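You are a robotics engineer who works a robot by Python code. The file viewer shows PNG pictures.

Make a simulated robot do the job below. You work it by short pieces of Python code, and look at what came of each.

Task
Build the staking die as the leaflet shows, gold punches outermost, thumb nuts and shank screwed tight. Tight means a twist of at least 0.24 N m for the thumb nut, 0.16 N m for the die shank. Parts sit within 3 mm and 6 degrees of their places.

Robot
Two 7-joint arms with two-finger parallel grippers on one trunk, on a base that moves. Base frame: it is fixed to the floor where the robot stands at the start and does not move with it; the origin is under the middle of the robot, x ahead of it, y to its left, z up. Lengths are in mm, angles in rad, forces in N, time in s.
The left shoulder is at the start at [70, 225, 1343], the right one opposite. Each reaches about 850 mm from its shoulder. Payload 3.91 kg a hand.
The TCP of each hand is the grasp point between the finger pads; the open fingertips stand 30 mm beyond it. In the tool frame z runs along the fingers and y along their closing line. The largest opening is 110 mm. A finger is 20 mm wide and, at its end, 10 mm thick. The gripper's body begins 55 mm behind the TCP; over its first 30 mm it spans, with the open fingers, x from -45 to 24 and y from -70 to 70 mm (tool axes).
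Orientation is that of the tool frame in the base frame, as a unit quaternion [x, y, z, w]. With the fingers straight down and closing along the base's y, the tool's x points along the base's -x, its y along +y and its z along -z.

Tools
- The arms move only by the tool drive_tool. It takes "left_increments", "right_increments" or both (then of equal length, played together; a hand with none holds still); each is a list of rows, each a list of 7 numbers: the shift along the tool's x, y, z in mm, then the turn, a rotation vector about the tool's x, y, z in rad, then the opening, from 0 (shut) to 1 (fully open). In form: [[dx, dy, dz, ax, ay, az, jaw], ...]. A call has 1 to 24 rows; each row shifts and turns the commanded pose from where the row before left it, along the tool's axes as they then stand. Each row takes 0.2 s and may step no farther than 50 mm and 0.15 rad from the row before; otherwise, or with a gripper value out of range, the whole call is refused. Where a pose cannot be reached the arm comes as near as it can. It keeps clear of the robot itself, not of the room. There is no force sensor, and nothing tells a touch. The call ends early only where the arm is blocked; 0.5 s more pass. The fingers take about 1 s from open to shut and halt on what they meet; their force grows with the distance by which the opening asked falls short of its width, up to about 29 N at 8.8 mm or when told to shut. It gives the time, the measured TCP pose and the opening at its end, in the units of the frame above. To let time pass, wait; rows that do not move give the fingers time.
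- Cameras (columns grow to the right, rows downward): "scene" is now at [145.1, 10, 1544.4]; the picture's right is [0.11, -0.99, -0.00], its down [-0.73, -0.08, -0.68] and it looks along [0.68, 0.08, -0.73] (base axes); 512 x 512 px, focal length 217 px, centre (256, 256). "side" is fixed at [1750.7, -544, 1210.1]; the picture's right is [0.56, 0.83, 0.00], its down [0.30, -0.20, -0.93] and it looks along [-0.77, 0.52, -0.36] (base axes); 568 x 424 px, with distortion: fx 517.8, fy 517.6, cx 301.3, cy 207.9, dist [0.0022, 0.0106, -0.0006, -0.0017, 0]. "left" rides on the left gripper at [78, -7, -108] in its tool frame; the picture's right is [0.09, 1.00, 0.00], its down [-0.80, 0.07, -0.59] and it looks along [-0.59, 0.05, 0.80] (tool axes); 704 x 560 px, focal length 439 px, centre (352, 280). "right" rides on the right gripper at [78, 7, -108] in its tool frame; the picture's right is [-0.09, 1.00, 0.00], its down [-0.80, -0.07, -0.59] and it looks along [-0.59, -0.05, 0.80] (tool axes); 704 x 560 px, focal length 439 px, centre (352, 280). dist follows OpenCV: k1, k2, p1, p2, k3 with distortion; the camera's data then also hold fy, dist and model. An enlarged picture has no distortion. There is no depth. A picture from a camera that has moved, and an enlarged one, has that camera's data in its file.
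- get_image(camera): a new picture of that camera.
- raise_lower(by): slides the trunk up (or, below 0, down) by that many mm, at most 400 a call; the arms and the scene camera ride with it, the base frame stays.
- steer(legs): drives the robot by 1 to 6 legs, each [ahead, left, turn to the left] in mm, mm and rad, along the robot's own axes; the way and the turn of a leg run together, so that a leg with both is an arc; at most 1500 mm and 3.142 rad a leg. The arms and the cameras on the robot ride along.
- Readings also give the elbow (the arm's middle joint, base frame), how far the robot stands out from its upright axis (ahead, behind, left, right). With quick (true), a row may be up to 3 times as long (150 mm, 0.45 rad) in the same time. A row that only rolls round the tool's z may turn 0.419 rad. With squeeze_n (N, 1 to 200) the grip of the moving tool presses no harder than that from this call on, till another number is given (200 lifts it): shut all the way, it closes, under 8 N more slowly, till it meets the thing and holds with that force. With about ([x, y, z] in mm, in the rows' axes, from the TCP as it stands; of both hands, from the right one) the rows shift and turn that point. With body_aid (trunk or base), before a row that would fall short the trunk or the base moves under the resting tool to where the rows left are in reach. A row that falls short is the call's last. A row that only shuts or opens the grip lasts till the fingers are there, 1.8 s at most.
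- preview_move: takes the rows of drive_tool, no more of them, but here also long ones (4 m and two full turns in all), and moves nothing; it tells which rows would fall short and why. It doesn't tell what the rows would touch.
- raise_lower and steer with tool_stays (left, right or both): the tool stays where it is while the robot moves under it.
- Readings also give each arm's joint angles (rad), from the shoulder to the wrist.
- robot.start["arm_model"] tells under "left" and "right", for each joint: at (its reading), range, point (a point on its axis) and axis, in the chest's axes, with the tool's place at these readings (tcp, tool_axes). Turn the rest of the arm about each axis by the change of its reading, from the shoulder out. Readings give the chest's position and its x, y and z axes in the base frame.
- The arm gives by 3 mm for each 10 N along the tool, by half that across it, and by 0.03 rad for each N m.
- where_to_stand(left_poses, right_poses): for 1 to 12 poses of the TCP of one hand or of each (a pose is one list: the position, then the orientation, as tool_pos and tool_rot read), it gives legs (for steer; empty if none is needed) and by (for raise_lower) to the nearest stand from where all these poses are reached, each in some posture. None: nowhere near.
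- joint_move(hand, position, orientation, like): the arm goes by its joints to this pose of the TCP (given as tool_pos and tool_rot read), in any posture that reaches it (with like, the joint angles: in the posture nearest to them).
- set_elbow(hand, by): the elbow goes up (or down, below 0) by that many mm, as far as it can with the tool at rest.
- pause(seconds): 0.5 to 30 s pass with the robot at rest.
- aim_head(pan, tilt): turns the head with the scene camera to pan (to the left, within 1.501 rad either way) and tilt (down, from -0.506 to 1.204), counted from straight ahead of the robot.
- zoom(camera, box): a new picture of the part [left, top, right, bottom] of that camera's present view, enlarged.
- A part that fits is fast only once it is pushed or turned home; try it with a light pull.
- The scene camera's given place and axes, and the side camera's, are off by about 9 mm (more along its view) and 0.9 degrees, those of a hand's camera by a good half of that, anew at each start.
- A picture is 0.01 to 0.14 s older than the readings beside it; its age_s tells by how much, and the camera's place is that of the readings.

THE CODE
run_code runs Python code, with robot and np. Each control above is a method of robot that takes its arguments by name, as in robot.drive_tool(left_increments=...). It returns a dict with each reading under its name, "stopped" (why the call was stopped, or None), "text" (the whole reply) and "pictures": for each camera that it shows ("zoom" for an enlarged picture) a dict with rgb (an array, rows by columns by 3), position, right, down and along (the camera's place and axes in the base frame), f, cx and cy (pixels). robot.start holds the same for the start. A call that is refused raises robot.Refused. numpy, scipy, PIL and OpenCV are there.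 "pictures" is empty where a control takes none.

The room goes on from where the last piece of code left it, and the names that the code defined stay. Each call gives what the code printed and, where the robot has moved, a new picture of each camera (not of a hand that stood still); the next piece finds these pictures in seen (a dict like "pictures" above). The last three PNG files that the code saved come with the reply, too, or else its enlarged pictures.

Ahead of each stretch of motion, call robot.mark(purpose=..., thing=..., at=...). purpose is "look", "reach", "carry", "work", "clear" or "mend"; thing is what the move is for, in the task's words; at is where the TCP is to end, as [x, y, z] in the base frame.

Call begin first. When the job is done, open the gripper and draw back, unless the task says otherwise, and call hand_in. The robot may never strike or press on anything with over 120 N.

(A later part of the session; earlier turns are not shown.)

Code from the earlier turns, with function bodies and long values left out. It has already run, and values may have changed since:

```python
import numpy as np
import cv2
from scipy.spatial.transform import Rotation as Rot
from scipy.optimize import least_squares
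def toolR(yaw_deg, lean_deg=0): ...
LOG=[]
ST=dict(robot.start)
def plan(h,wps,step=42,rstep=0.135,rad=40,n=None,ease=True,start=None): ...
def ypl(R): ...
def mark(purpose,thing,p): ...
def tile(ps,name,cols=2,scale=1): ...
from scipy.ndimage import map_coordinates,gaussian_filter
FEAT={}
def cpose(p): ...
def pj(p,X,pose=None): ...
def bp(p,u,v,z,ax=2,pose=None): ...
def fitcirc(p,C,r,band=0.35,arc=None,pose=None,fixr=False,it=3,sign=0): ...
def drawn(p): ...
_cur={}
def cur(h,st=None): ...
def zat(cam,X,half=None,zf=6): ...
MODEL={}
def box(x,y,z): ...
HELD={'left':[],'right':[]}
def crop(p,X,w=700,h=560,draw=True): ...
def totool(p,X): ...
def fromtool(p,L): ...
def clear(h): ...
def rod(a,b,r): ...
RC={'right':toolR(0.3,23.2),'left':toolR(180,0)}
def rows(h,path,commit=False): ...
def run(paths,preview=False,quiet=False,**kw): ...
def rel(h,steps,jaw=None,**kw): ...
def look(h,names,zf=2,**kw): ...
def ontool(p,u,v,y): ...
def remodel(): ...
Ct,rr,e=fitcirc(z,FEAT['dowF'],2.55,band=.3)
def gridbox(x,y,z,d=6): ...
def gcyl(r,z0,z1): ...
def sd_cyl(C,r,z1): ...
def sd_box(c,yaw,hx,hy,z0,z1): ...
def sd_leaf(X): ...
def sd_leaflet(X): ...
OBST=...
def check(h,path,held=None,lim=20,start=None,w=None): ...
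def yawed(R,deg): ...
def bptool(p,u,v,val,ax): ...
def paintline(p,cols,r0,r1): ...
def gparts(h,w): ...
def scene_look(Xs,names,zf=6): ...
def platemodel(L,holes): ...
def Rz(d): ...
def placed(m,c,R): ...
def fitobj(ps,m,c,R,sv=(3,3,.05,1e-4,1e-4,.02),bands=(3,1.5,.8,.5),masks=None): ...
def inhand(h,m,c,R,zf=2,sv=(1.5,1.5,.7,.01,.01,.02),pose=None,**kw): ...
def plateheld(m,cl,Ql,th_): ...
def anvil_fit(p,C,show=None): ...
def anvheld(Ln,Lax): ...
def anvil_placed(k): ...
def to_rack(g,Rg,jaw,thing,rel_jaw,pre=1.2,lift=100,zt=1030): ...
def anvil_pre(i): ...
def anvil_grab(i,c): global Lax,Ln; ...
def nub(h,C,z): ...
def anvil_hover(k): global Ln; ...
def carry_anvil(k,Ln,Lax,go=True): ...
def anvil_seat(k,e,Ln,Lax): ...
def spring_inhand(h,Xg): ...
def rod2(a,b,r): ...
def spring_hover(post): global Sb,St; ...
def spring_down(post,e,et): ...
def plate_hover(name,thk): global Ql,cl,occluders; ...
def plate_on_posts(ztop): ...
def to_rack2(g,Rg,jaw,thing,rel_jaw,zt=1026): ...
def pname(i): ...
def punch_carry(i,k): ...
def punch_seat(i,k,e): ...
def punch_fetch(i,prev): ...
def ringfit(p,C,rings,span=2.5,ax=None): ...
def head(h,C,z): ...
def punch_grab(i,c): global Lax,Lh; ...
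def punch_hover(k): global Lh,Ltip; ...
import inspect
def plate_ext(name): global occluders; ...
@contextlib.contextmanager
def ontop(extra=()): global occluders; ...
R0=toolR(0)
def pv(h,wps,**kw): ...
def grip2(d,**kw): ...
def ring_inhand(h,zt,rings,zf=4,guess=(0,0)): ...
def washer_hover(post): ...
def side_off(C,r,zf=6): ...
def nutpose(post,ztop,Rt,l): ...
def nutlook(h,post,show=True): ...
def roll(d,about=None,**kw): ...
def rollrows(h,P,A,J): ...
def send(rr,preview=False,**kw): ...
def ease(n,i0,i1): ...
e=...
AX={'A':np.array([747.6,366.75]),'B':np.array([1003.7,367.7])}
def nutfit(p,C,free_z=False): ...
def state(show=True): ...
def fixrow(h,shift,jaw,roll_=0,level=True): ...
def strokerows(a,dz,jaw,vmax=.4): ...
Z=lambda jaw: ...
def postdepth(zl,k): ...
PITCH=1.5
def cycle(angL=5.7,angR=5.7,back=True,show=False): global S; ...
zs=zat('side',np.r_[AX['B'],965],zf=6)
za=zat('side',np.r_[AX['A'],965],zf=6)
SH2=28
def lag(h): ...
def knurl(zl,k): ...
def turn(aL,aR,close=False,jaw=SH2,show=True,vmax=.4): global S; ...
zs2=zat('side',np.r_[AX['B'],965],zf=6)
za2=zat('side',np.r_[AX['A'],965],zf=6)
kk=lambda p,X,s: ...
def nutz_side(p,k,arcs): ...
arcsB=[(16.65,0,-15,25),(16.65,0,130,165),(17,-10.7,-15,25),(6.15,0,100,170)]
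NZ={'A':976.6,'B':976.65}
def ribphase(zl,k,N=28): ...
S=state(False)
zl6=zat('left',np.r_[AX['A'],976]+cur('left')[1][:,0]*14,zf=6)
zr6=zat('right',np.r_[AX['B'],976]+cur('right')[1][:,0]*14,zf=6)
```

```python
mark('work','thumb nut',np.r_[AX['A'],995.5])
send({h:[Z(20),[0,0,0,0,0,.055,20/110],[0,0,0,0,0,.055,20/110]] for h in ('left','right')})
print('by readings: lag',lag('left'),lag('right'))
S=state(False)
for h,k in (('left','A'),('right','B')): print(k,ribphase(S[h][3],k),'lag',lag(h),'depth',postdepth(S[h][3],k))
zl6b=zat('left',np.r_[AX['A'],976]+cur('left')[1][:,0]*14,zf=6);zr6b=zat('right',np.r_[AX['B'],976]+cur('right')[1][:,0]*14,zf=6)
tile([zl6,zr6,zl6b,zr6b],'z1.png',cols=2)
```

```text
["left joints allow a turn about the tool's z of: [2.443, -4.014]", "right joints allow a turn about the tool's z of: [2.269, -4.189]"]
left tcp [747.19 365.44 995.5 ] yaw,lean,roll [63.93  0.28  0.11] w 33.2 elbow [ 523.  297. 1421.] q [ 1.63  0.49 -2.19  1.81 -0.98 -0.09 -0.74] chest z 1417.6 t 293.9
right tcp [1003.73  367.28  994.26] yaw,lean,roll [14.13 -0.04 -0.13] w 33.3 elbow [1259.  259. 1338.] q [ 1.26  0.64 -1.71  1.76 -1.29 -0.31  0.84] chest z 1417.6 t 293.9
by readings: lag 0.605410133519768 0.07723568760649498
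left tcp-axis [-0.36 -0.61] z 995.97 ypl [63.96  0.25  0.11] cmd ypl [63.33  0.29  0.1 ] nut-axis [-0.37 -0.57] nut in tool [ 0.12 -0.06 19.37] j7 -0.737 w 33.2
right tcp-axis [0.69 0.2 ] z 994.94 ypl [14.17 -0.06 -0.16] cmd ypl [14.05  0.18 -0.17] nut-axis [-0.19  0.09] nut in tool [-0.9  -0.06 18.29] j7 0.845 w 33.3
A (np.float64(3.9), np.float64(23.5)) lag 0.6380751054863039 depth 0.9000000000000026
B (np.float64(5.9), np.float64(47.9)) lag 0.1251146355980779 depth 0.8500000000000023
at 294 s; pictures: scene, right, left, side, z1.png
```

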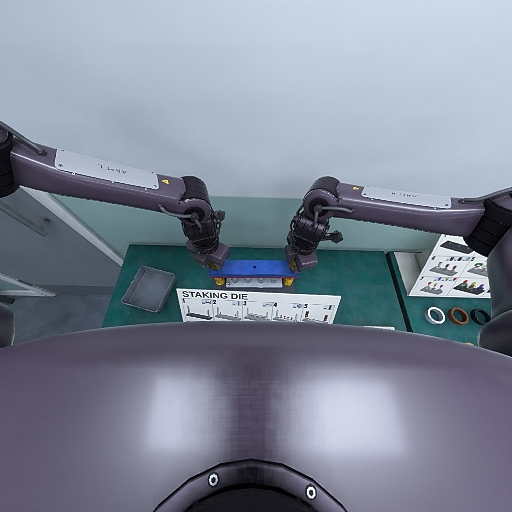

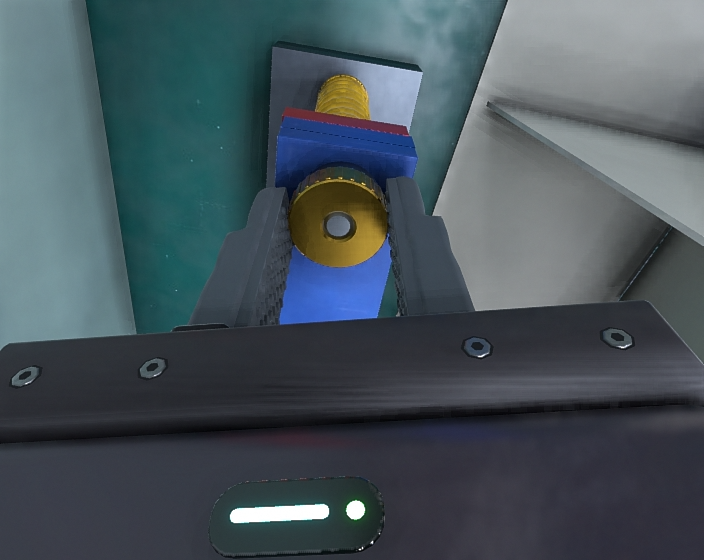

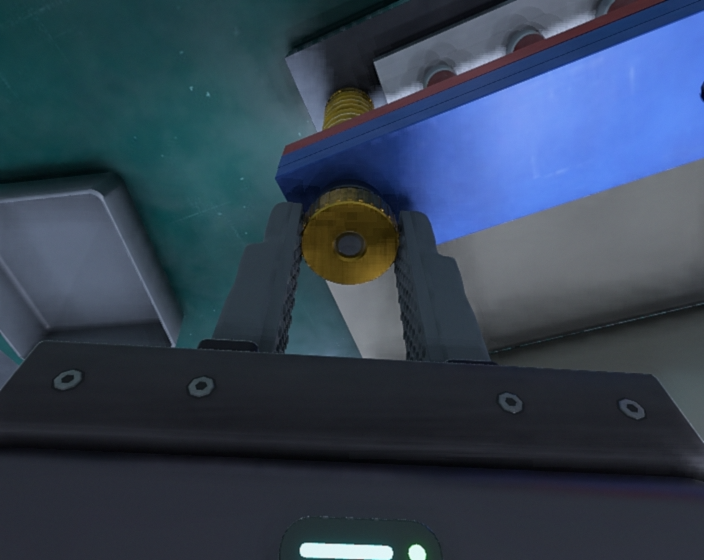

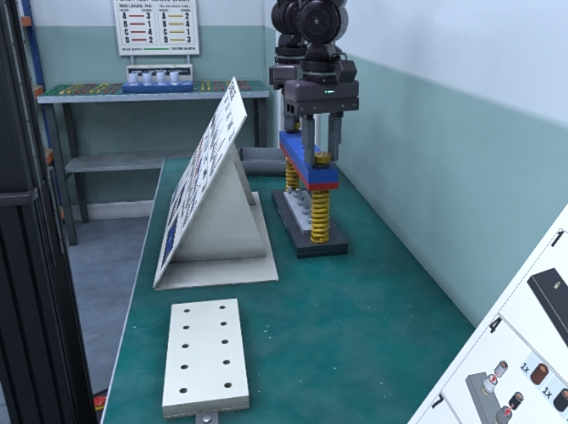

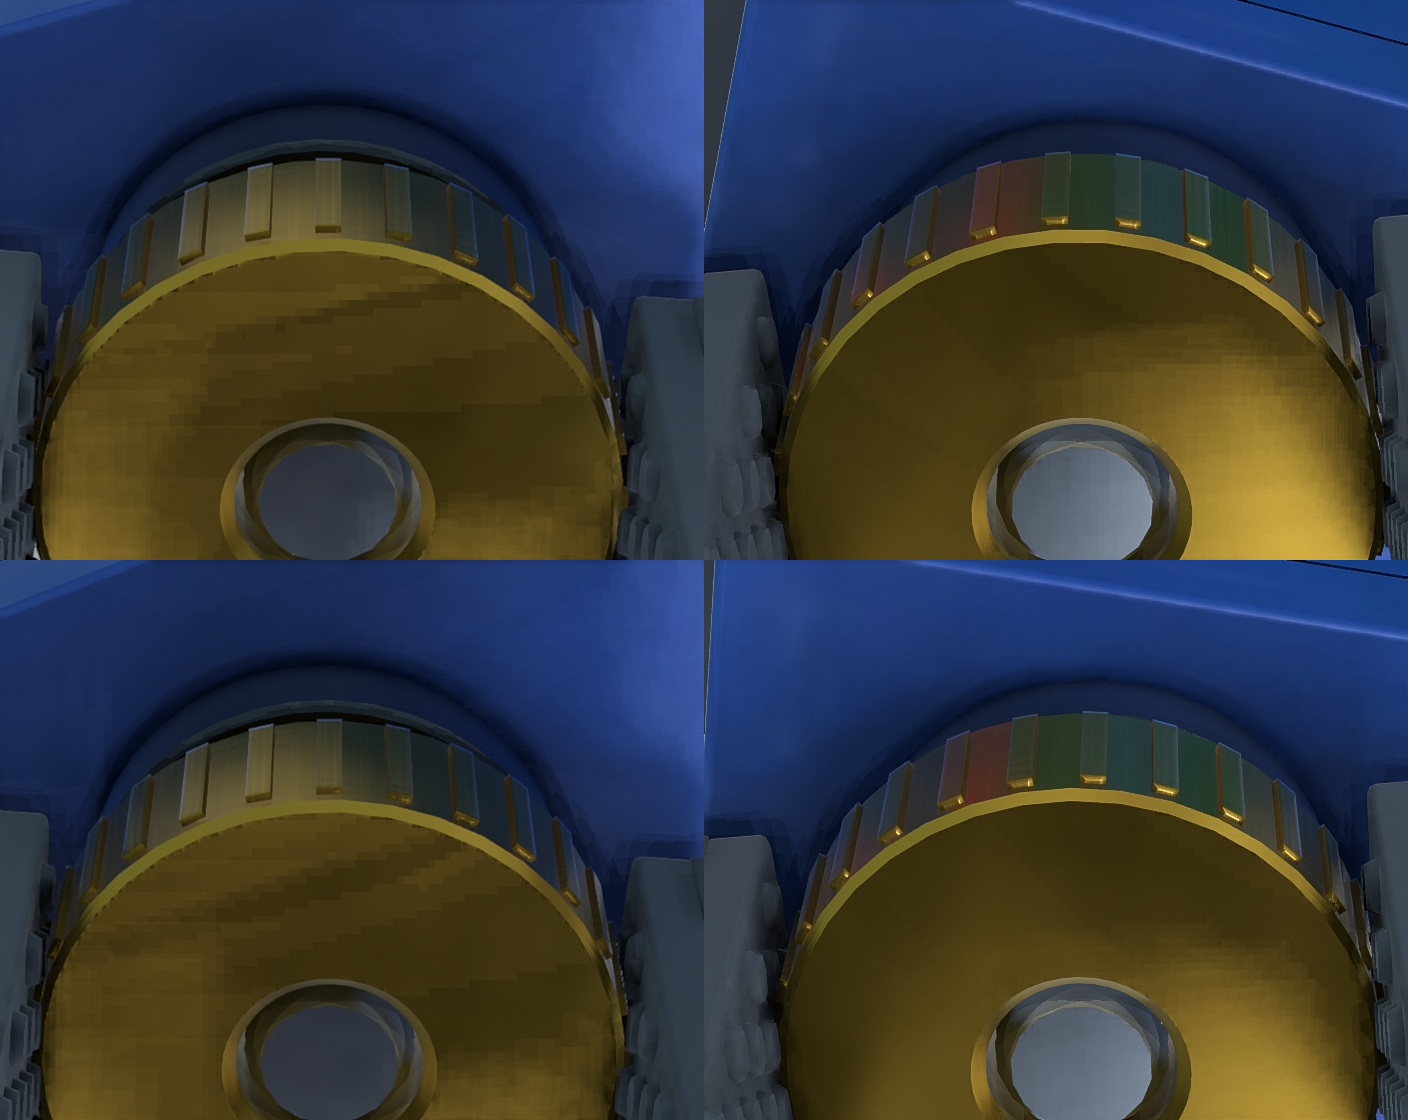

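```python
send({'left':[[0,0,0,0,0,.025,20/110],[0,0,0,0,0,.025,20/110]],'right':[[0,0,0,0,0,.007,20/110],[0,0,0,0,0,.007,20/110]]})
print('by readings: lag',lag('left'),lag('right'))
S=state(False)
for h,k in (('left','A'),('right','B')): print(k,ribphase(S[h][3],k),'lag',lag(h),'depth',postdepth(S[h][3],k))
```

```text
["left joints allow a turn about the tool's z of: [2.269, -4.014]", "right joints allow a turn about the tool's z of: [2.094, -4.189]"]
left tcp [747.6  365.75 995.84] yaw,lean,roll [61.07  0.39  0.07] w 33.4 elbow [ 521.  296. 1423.] q [ 1.63  0.48 -2.19  1.81 -0.98 -0.08 -0.78] chest z 1417.6 t 294.5
right tcp [1003.94  366.54  993.38] yaw,lean,roll [13.62 -0.02 -0.05] w 33.3 elbow [1259.  259. 1338.] q [ 1.26  0.64 -1.71  1.76 -1.29 -0.31  0.85] chest z 1417.6 t 294.5
by readings: lag 0.6084181121732778 0.37035085605846857
left tcp-axis [-0.24 -0.41] z 995.83 ypl [61.08  0.38  0.04] cmd ypl [60.46  0.28  0.11] nut-axis [-0.43 -0.54] nut in tool [-0.08 -0.11 19.24] j7 -0.784 w 33.4
right tcp-axis [ 0.33 -2.1 ] z 993.58 ypl [13.67 -0.01 -0.01] cmd ypl [13.25  0.19 -0.16] nut-axis [ 0.43 -2.32] nut in tool [ 0.04  0.24 16.93] j7 0.852 w 33.3
A (np.float64(1.98), np.float64(24.6)) lag 0.6148043314440214 depth 0.9000000000000026
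B (np.float64(6.02), np.float64(24.1)) lag 0.42378720953894206 depth 0.3500000000000023
at 294 s; pictures: scene, side, 1349_zoom.png, 1351_zoom.png, 1353_zoom.png
```

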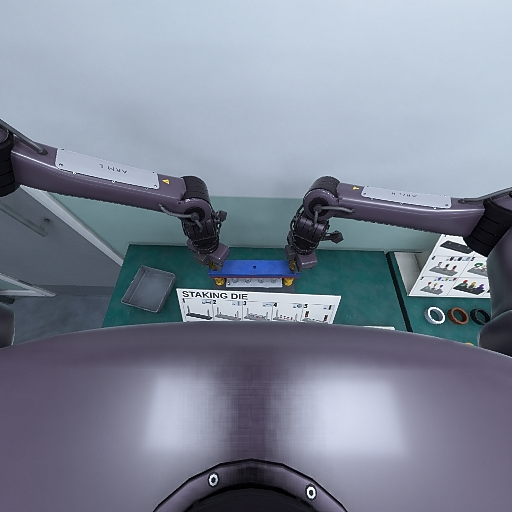

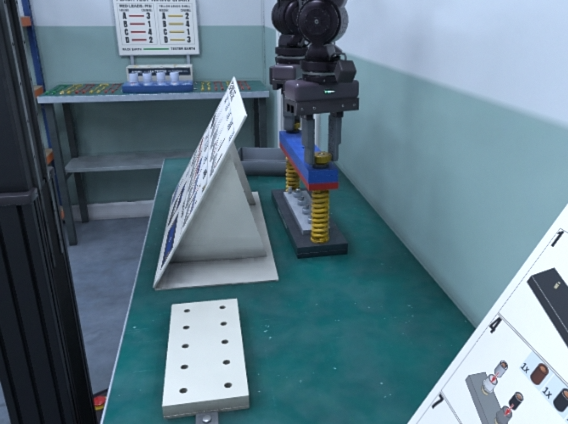

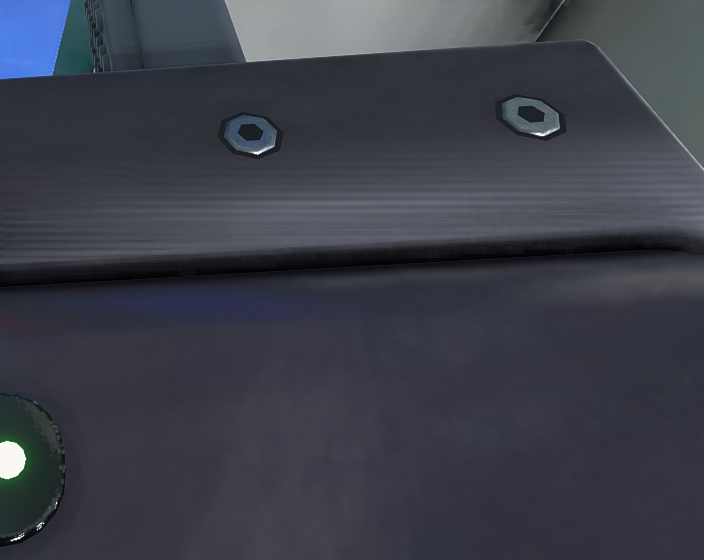

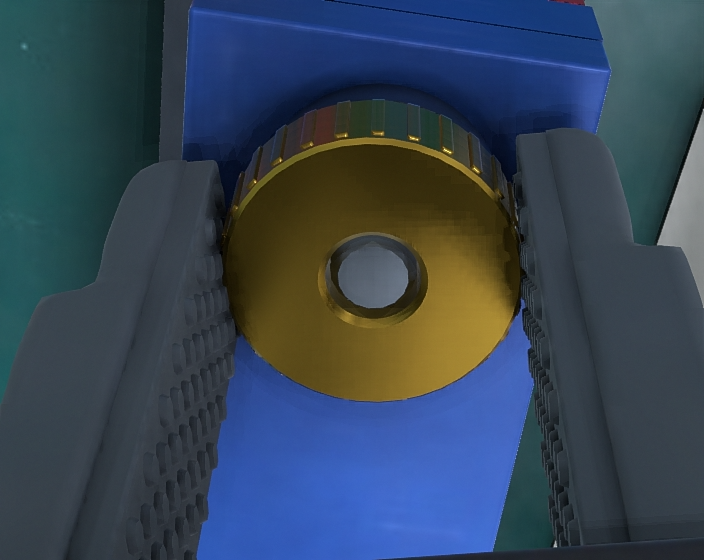

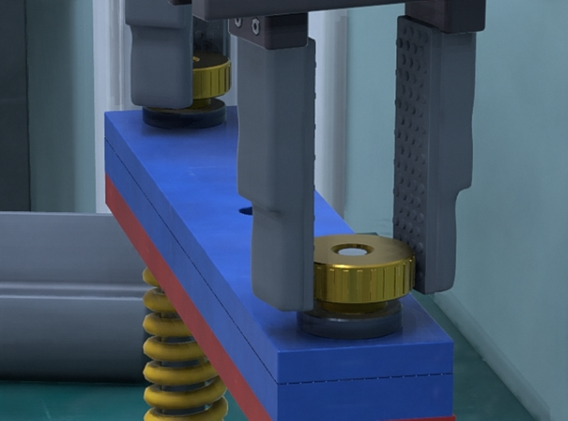

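```python
def state2():
    global S
    S={}
    for h,k in (('left','A'),('right','B')):
        t,R=cur(h);zl=zat(h,t+R@[0,0,19],zf=3)
        lz=NL[h];C=fromtool(zl,np.array([0,0,lz]));c,q=nutfit(zl,C);l=totool(zl,c)
        o=cpose(zl)[0];a0=np.arctan2(o[1]-c[1],o[0]-c[0]);a=a0+np.radians(np.arange(-50,50,.25))
        I=np.mean([map_coordinates(zl['_lg'],(pj(zl,c+np.c_[17.3*np.cos(a),17.3*np.sin(a),0*a-d]).T[::-1]-.5),order=1) for d in np.arange(.8,2.1,.2)],0)
        I=np.sqrt(I);I-=I.mean();F=np.sum(I*np.hanning(len(a))*np.exp(28j*a))
        print(h,'nut in tool',l,'rib phase',round(np.degrees(np.angle(F))/28%(360/28),2),round(abs(F)),'lag',round(lag(h),2),'w',ST[h+'_gripper_width'])
        S[h]=(t,R,l,zl)
NL={'left':19.3,'right':18.3}
_cur.clear();state2()
send({'left':[[0,0,0,0,0,.02,20/110],[0,0,0,0,0,.02,20/110]],'right':[[0,0,0,0,0,.008,20/110],[0,0,0,0,0,.008,20/110]]})
state2()
```

```text
left nut in tool [-0.2 -0.1 19.3] rib phase 2.05 23 lag 0.61 w 33.4
right nut in tool [-1.08  0.08 18.3 ] rib phase 5.82 45 lag 0.42 w 33.3
["left joints allow a turn about the tool's z of: [2.269, -4.014]", "right joints allow a turn about the tool's z of: [2.094, -4.189]"]
left tcp [748.44 365.43 995.85] yaw,lean,roll [58.42  0.46  0.17] w 33.4 elbow [ 524.  296. 1424.] q [ 1.64  0.48 -2.2   1.81 -0.98 -0.07 -0.83] chest z 1417.7 t 295.6
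right tcp [1004.02  366.9   994.77] yaw,lean,roll [12.56  0.13  0.13] w 33.1 elbow [1258.  259. 1336.] q [ 1.26  0.64 -1.71  1.76 -1.29 -0.31  0.87] chest z 1417.7 t 295.6
left nut in tool [-0.74 -0.09 19.31] rib phase 1.53 26 lag 0.25 w 33.4
right nut in tool [-1.13 -0.06 18.3 ] rib phase 5.59 45 lag 0.23 w 33.1
at 296 s; pictures: scene, side, 1360_zoom.png, 1365_zoom.png, 1367_zoom.png
```

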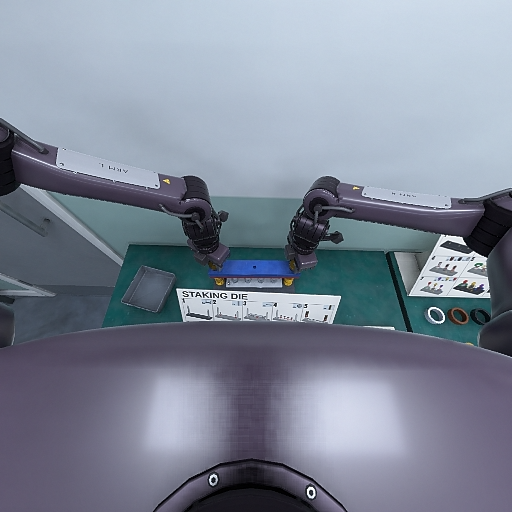

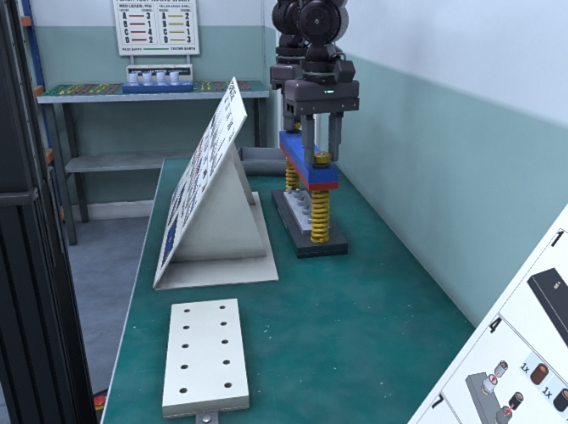

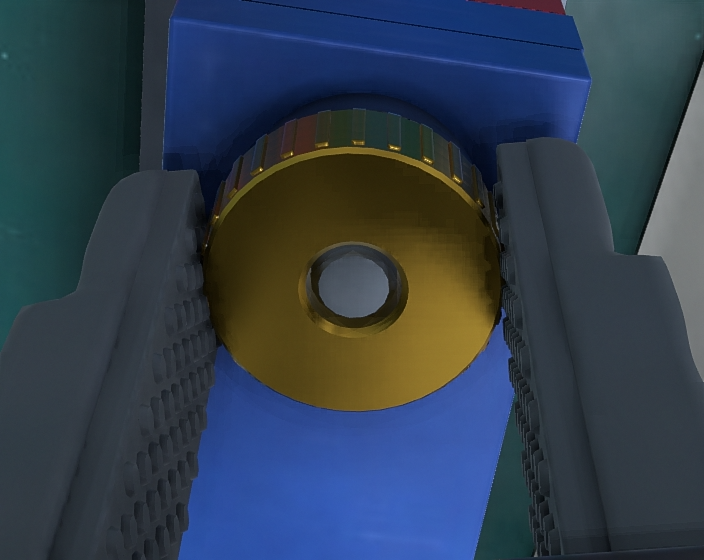

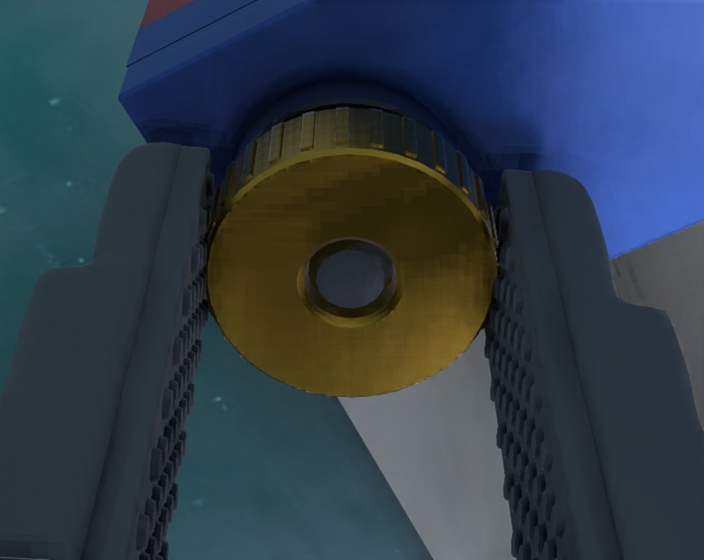

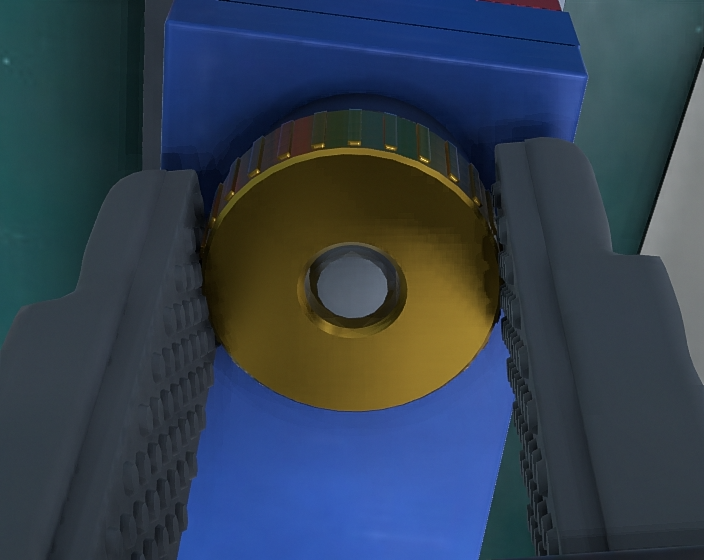

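```python
send({h:[[0,0,0,0,0,a,20/110] for a in (.07,.135,.135,.135,.07)] for h in ('left','right')})
state2()
tile([S['left'][3],S['right'][3]],'z1.png',cols=2)
```

```text
["left joints allow a turn about the tool's z of: [1.745, -4.538]", "right joints allow a turn about the tool's z of: [1.571, -4.712]"]
left tcp [747.17 365.97 995.58] yaw,lean,roll [27.9   0.25  0.28] w 32.3 elbow [ 518.  297. 1416.] q [ 1.61  0.5  -2.16  1.81 -1.   -0.09 -1.38] chest z 1416.5 t 297.0
right tcp [1005.16  367.18  994.91] yaw,lean,roll [-18.13   0.09   0.14] w 32.3 elbow [1263.  258. 1338.] q [ 1.26  0.65 -1.71  1.77 -1.29 -0.3   1.41] chest z 1416.5 t 297.0
left nut in tool [ 0.4  -0.14 19.3 ] rib phase 0.08 38 lag 0.96 w 32.3
right nut in tool [-1.14 -0.06 18.3 ] rib phase 11.03 47 lag 0.76 w 32.3
at 297 s; pictures: scene, right, left, side, z1.png
```

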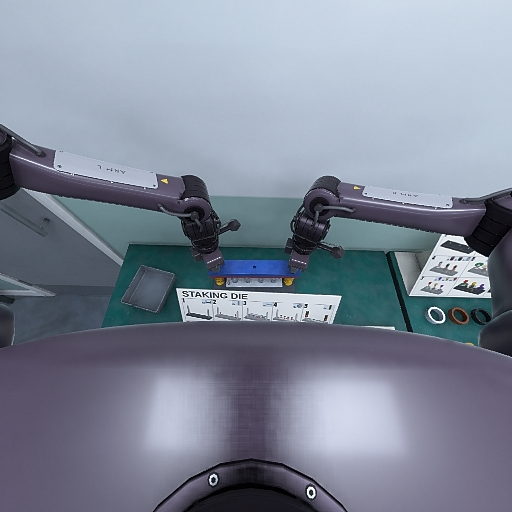

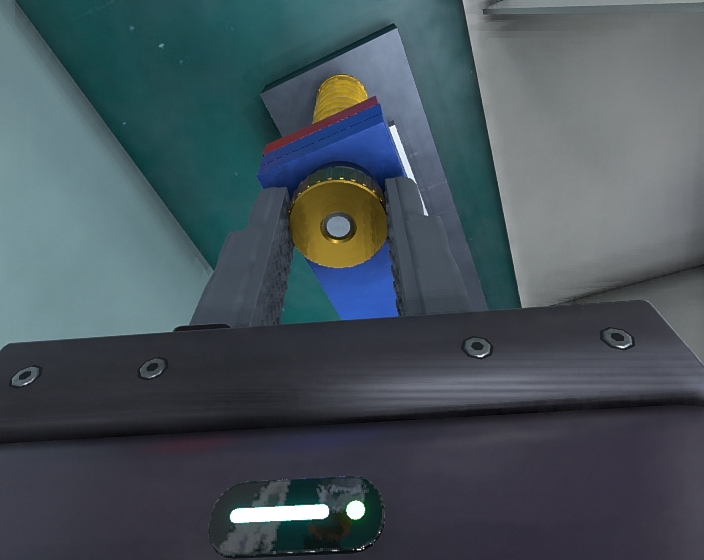

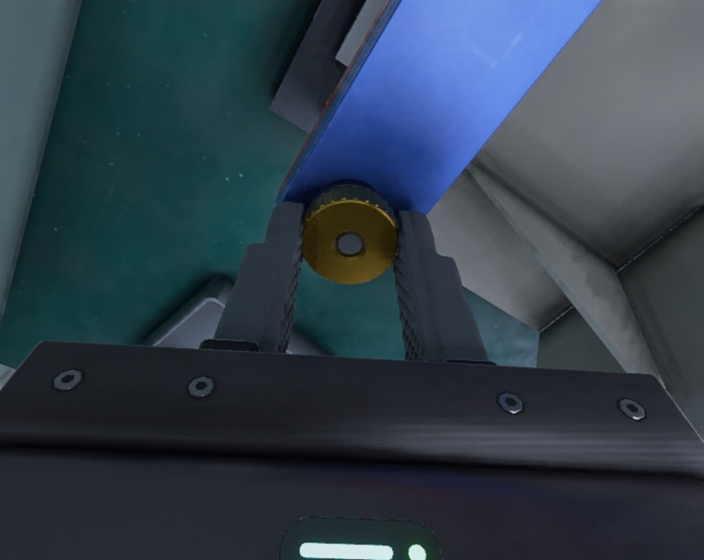

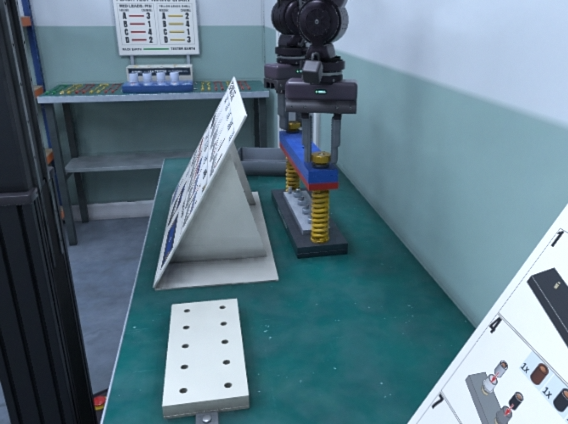

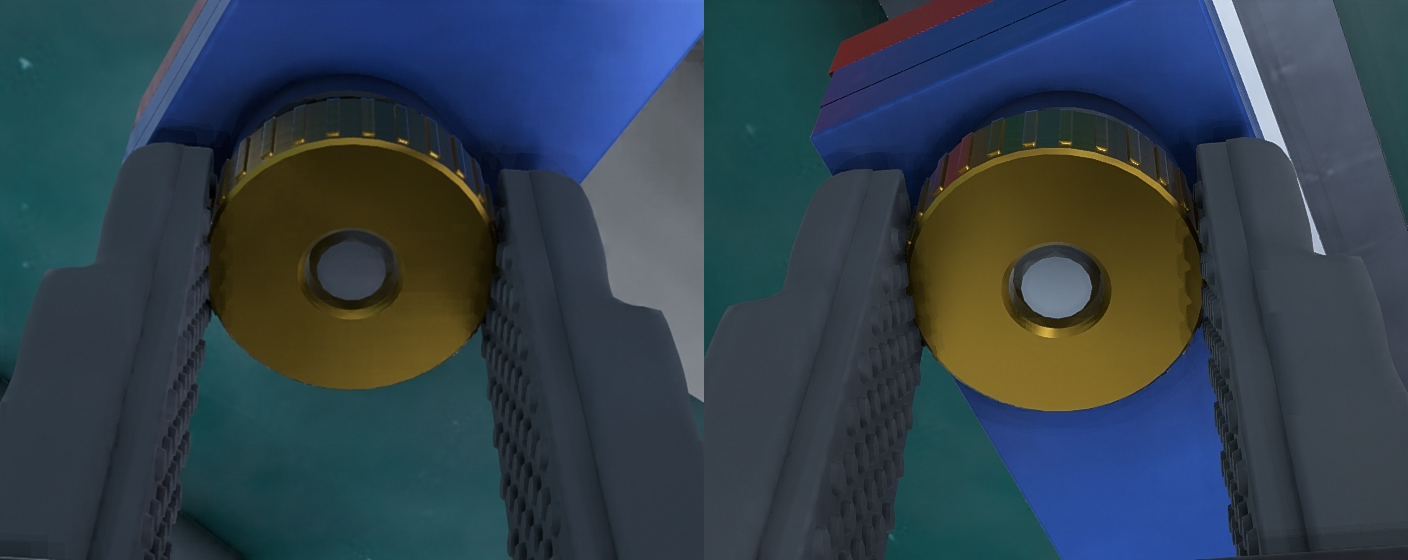

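```python
mark('clear','thumb nut',cur('left')[0])
grip2({'left':46,'right':46});HELD['left']=[];HELD['right']=[]
print('lag after release',lag('left'),lag('right'))
NZ={'A':976.6,'B':976.6}
S=state(True)
for h,k in (('left','A'),('right','B')): print(k,ribphase(S[h][3],k),'depth',postdepth(S[h][3],k))
OBST['nutB']=sd_cyl(FEAT['postB'],17.6,976.7);OBST['nutA']=sd_cyl(FEAT['postA'],17.6,976.7)
print(FEAT['shank'])
t,R=cur('left');gL=np.array([440.6,178.5,915.])
pl=plan('left',[(t+[0,0,42],toolR(36),46),(np.array([545,345,1035]),toolR(100),46),(gL+[0,0,55],toolR(155),46),(gL,toolR(162),46)],rad=[16,80,30],step=42,rstep=.145)
for a in pl: print(a[0].round(),round(ypl(a[1])[0]))
check('left',pl,lim=50)
t,R=cur('right')
pr=plan('right',[(t+[0,0,42],None,46),(np.array([1215,385,1060]),R0,60)],rad=[18],step=40);check('right',pr,lim=20)
run({'left':pl,'right':pr},preview=True);
```

```text
left width 46.4 t 298.3
right width 46.4 t 298.3
lag after release -0.3012579337031187 -0.3593643722288291
left tcp-axis [-0.4  -0.33] z 996.39 ypl [26.65  0.32  0.21] cmd ypl [26.94  0.17  0.25] nut-axis [-0.56 -0.38] nut in tool [-0.05 -0.1  19.79] j7 -1.393 w 46.4
right tcp-axis [0.03 0.42] z 994.18 ypl [-19.25   0.14   0.14] cmd ypl [-18.9    0.24  -0.04] nut-axis [-0.35  1.36] nut in tool [-0.62 -0.81 17.58] j7 1.426 w 46.4
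A (np.float64(12.27), np.float64(35.9)) depth 0.9000000000000026
B (np.float64(10.55), np.float64(49.8)) depth 0.8500000000000023
[442.03 178.35 852.29]
[ 747.  366. 1017.] 31
[ 736.  365. 1038.] 39
[ 711.  363. 1038.] 47
[ 685.  360. 1037.] 56
[ 660.  357. 1037.] 64
[ 634.  354. 1036.] 72
[ 608.  351. 1036.] 80
[ 585.  345. 1034.] 88
[ 564.  336. 1031.] 96
[ 543.  323. 1026.] 104
[ 523.  304. 1019.] 113
[ 506.  282. 1010.] 121
[ 490.  257. 1001.] 129
[475. 233. 991.] 137
[459. 208. 982.] 145
[446. 187. 969.] 153
[441. 178. 934.] 160
[441. 178. 915.] 162
18 rows; near: fing-nutA 5.5@0, fing-washA 15.5@0, fing-postA 18.1@0, fing-blue 18.3@0, fing-shank 33.4@17, fing-red 39.8@0, body-leaflet 47.4@0
8 rows; near: fing-nutB 4.9@0, fing-washB 13.3@0, fing-blue 15.9@0, fing-postB 17.5@0
18 rows: every row is in reach
at 298 s; pictures: scene, right, left, side, z2.png
```

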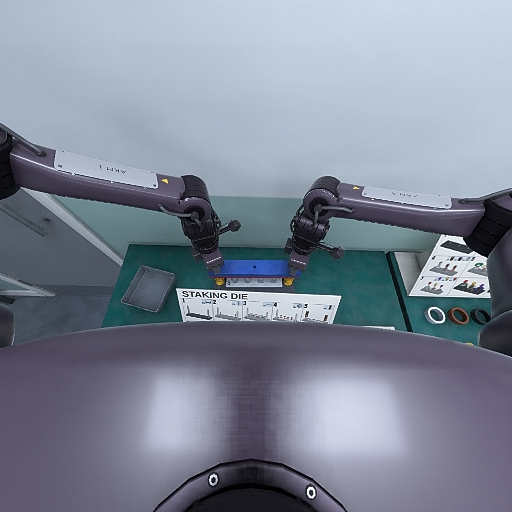

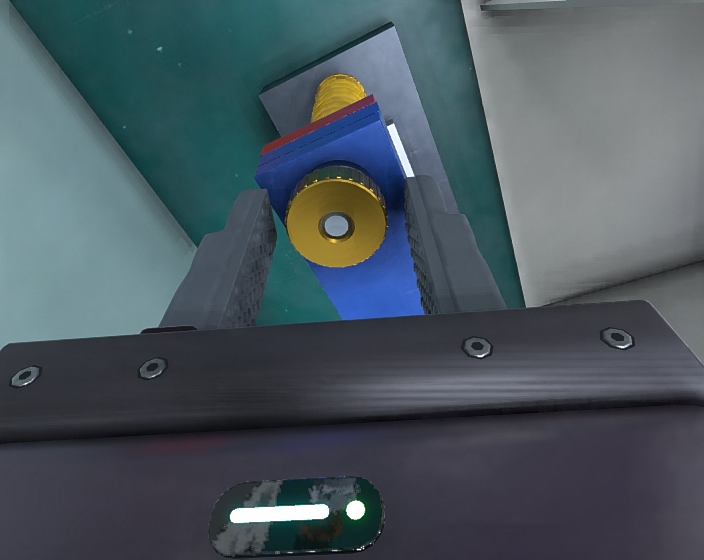

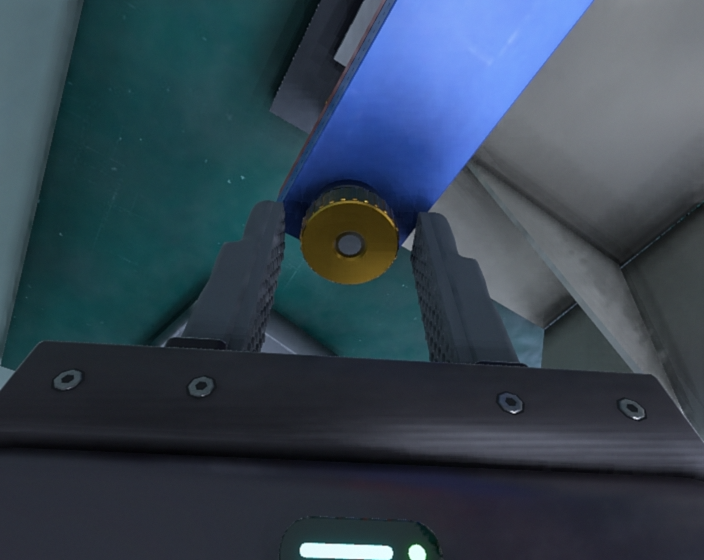

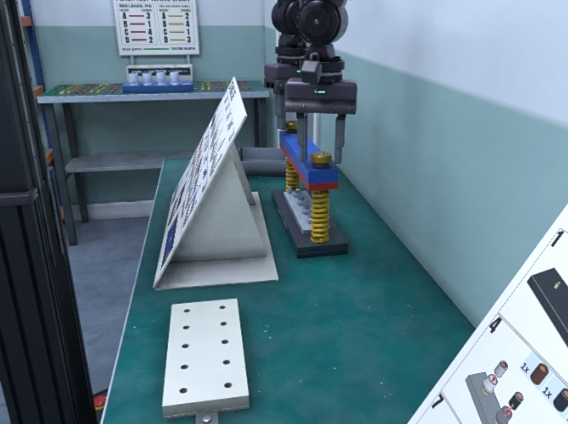

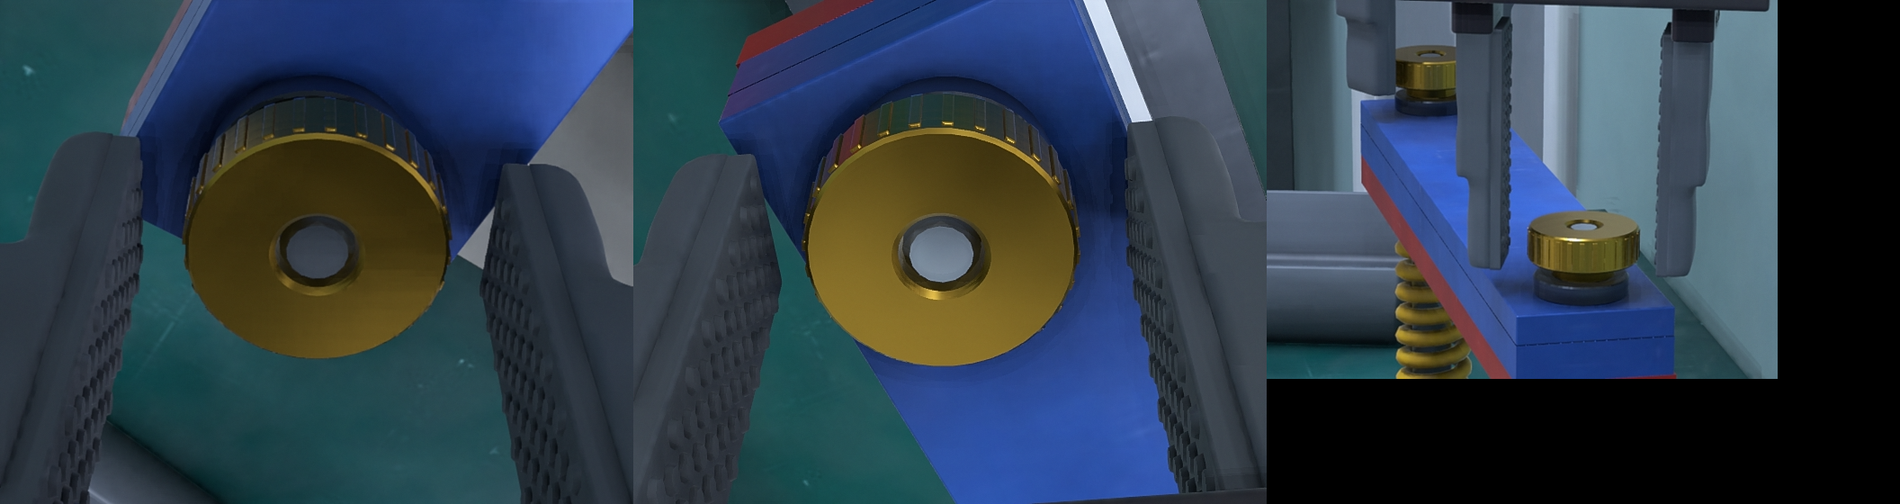

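```python
mark('reach','die shank',gL)
run({'left':pl,'right':pr});clear('left')
zl=zat('left',[441,178.5,835],zf=3)
tile([zl],'z1.png',cols=1)
```

```text
left tcp [439.8  179.29 913.19] yaw,lean,roll [162.1   -0.12   0.39] w 46.4 elbow [ 343.   18. 1400.] q [ 1.34  1.64 -2.29  1.95 -0.64 -0.29 -0.15] chest z 1411.9 t 303.1
   off target [-0.8   0.79 -1.81]
right tcp [1215.25  383.18 1060.63] yaw,lean,roll [ 0.11 -0.05  0.04] w 60.1 elbow [1364.  154. 1413.] q [ 1.66  1.17 -1.96  1.81 -1.25 -0.04  0.62] chest z 1411.9 t 303.1
   off target [ 0.25 -1.82  0.63]
left axis-to-leaflet: upper 442 fore 292 wrist 250 wrist5 [ 418.  176. 1177.]
at 303 s; pictures: scene, right, left, side, z1.png
```

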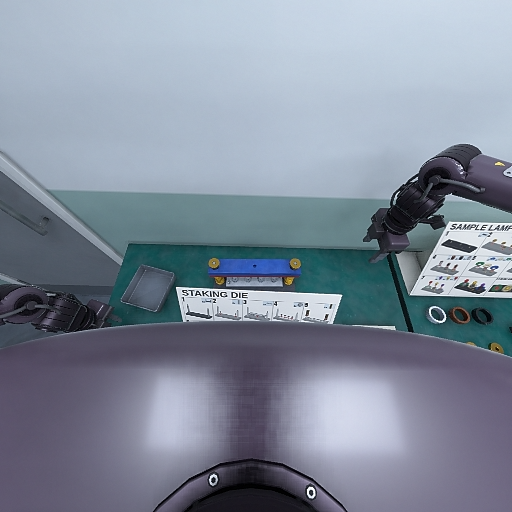

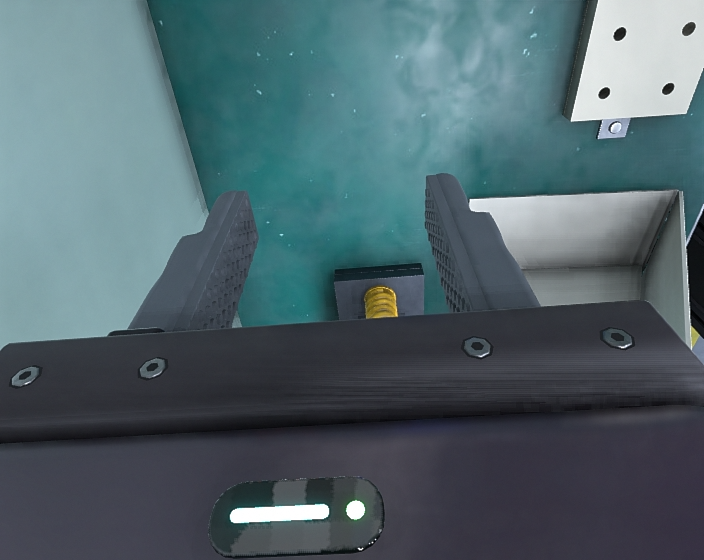

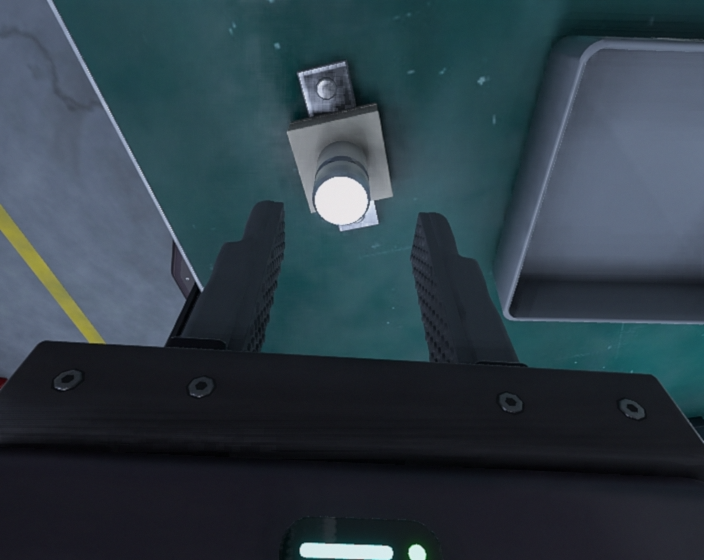

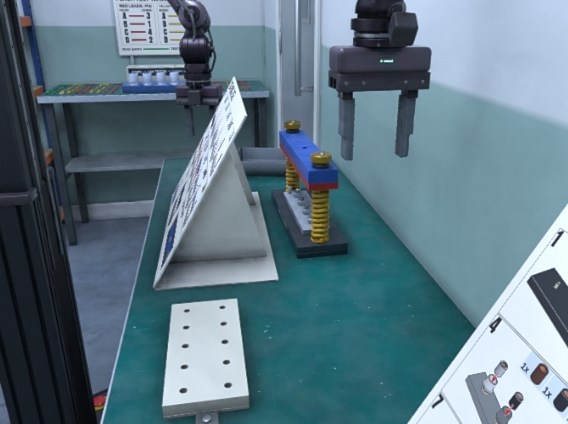

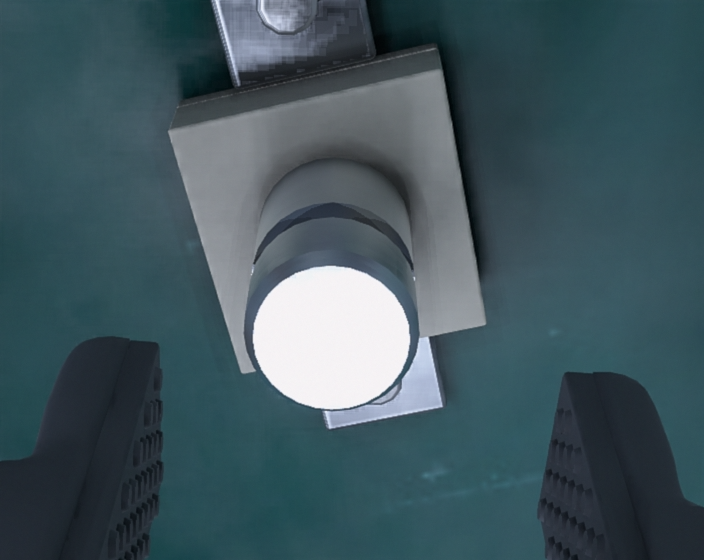

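```python
print(MODEL['rack']['poly'][0])
zh=MODEL['rack']['poly'][0][2]
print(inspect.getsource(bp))
C0=bp(zl,np.array([332,337.]),852.3);print(C0)
Ct,rt,e=fitcirc(zl,C0,11,band=.12);print('top',Ct,rt,e)
o=cpose(zl)[0];a0=np.degrees(np.arctan2(o[1]-Ct[1],o[0]-Ct[0]))
# foot: edge points picked in the picture, back-projected on the holder's top
foot=np.array([[263,213],[272,191],[292,170],[330,158],[370,166],[398,189],[408,210]],float)
for z in (zh-2,zh,zh+2):
    P=np.array([bp(zl,p,z) for p in foot]);s=least_squares(lambda x:np.hypot(P[:,0]-x[0],P[:,1]-x[1])-x[2],[441,178,12.5]);print(z,s.x,np.abs(s.fun).max())
for z in (846,849,852.3,855): print(z,bp(zl,pj(zl,Ct),z),rt*(o[2]-z)/(o[2]-852.3))
print([bp(zl,np.array(p,float),zh) for p in ((168,131),(442,68),(485,325),(243,373))])
```

```text
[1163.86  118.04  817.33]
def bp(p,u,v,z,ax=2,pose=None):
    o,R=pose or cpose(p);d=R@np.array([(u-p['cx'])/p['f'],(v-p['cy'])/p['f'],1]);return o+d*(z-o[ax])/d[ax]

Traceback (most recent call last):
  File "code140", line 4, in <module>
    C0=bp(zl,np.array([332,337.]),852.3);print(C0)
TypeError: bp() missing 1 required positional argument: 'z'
at 303 s; pictures: none, as the robot has not moved
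```

```python
C0=bp(zl,332,337.,852.3);print(C0)
Ct,rt,e=fitcirc(zl,C0,11,band=.12);print('top',Ct,rt,e)
o=cpose(zl)[0]
foot=np.array([[263,213],[272,191],[292,170],[330,158],[370,166],[398,189],[408,210]],float)
for z in (zh-2,zh,zh+2):
    P=np.array([bp(zl,*p,z) for p in foot]);s=least_squares(lambda x:np.hypot(P[:,0]-x[0],P[:,1]-x[1])-x[2],[441,178,12.5]);print(z,s.x,np.abs(s.fun).max())
for z in (846,849,852.3,855): print(z,bp(zl,*pj(zl,Ct),z),rt*(o[2]-z)/(o[2]-852.3))
Pc=np.array([bp(zl,*p,zh) for p in ((168,131),(442,68),(485,325),(243,373))]);print(Pc,Pc.mean(0))
```

```text
[441.41 175.47 852.3 ]
top [441.87 175.28 852.3 ] 11.156405705812116 0.02036676224131954
815.3267688698136 [440.55 175.91  12.35] 0.09405685432169086
817.3267688698136 [439.79 176.12  12.23] 0.09315279308394508
819.3267688698136 [439.03 176.33  12.11] 0.09224873309923609
846 [444.83 174.45 846.  ] 11.567184235769606
849 [443.42 174.85 849.  ] 11.371575411980324
852.3 [441.87 175.28 852.3 ] 11.156405705812116
855 [440.61 175.64 855.  ] 10.98035776440176
[[417.83 154.7  817.33]
 [418.46 198.   817.33]
 [461.67 196.81 817.33]
 [460.75 154.17 817.33]] [439.68 175.92 817.33]
at 303 s; pictures: none, as the robot has not moved
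```

```python
FEAT['shank']=np.array([439.75,176.0,856.8]);OBST['shank']=sd_cyl(FEAT['shank'],12.5,857)
RS=toolR(162);gL=np.r_[FEAT['shank'][:2],860]
t,R=cur('left')
pl=plan('left',[(np.r_[gL[:2],893],RS,42),(gL,RS,38)],rad=8,step=18);check('left',pl,lim=30)
mark('reach','die shank',gL)
run({'left':pl})
def shanktop(zf=3,guess=(0,0,3)):
    t,R=cur('left');z=zat('left',t+R@(np.array(guess)+[0,0,10]),zf=zf);C=fromtool(z,np.array(guess,float));c,q=ringfit(z,C,[(10.86,0,(0,360))],span=3);z['_dr']=[]
    c,r,e=fitcirc(z,c,10.86,band=.06);o=cpose(z)[0];c2=o+(c-o)*10.86/r
    print('top in tool at assumed z',totool(z,c),'r',round(r,2),round(e,3),'-> by size',totool(z,c2));return totool(z,c2),z
sl,zl2=shanktop()
tile([drawn(zl2)],'z1.png',cols=1)
```

```text
4 rows; near: fing-shank 6.5@3
left tcp [440.39 176.1  859.52] yaw,lean,roll [162.14   0.27  -0.41] w 38.3 elbow [ 351.   60. 1374.] q [ 1.22  1.48 -2.33  1.83 -0.49 -0.26 -0.1 ] chest z 1400.3 t 305.4
   off target [ 0.64  0.1  -0.48]
top in tool at assumed z [0.87 1.04 2.99] r 10.74 0.019 -> by size [-0.    1.11  4.23]
at 305 s; pictures: scene, left, side, z1.png
```

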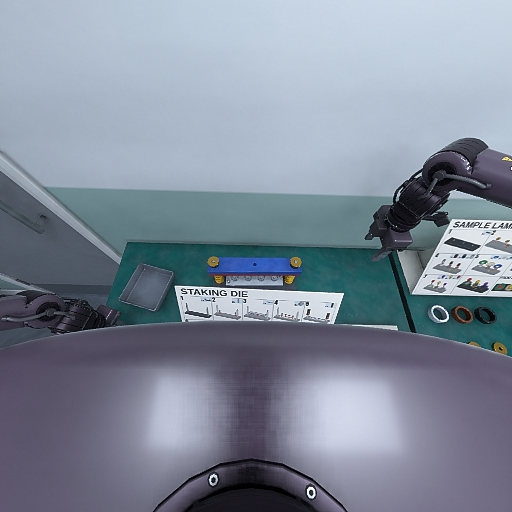

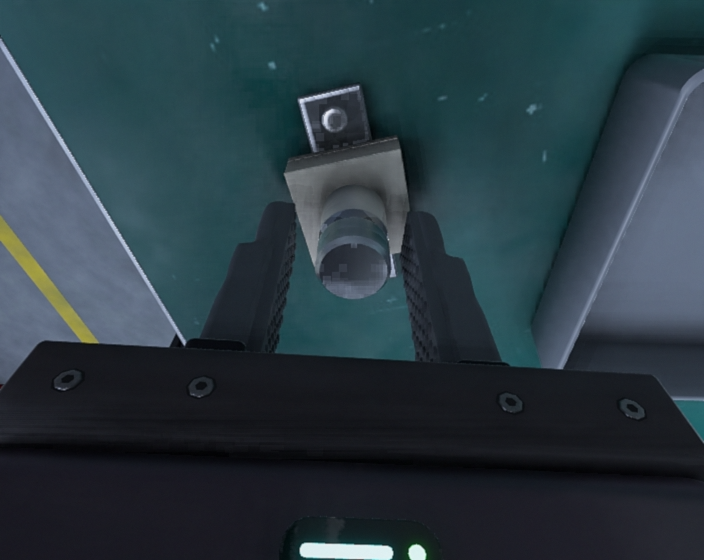

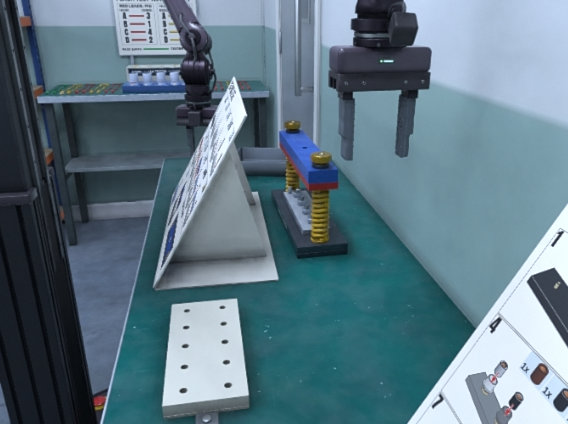

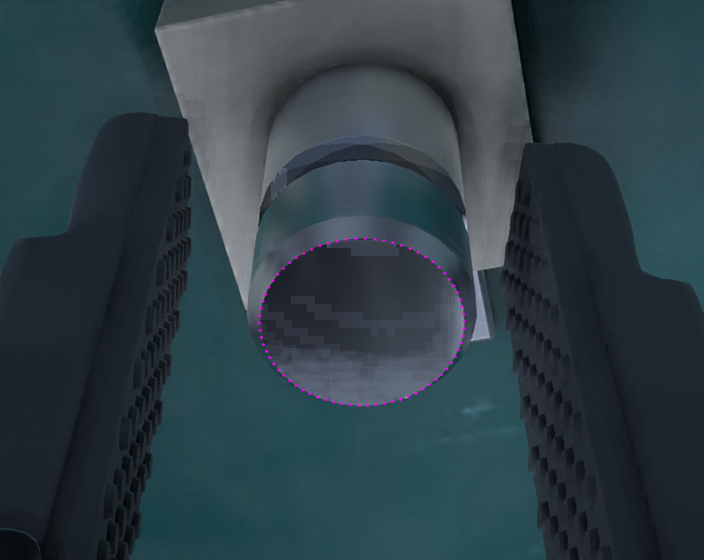

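```python
t,R=cur('left')
send({'left':[fixrow('left',R@[.3,1.1,0],38,level=.6),Z(0)]})
sl,zl2=shanktop(guess=(0,0,3.5))
t,R=cur('left')
Cf,rf,e=fitcirc(zl2,np.r_[(t+R@sl)[:2],zh],12.4,band=.1,arc=(162-70,162+70),fixr=True);print('foot in tool',totool(zl2,Cf),e)
tile([drawn(zl2)],'z1.png',cols=1)
```

```text
["left joints allow a turn about the tool's z of: [2.793, -3.142]"]
left tcp [442.72 176.12 858.91] yaw,lean,roll [162.15  -0.36  -0.03] w 24.3 elbow [ 351.   60. 1374.] q [ 1.22  1.48 -2.33  1.84 -0.47 -0.28 -0.1 ] chest z 1400.3 t 306.3
top in tool at assumed z [ 1.04 -0.25  3.51] r 10.84 0.02 -> by size [ 0.92 -0.24  3.69]
foot in tool [ 1.19 -0.19 41.59] 0.07364820715843982
at 306 s; pictures: scene, left, side, z1.png
```

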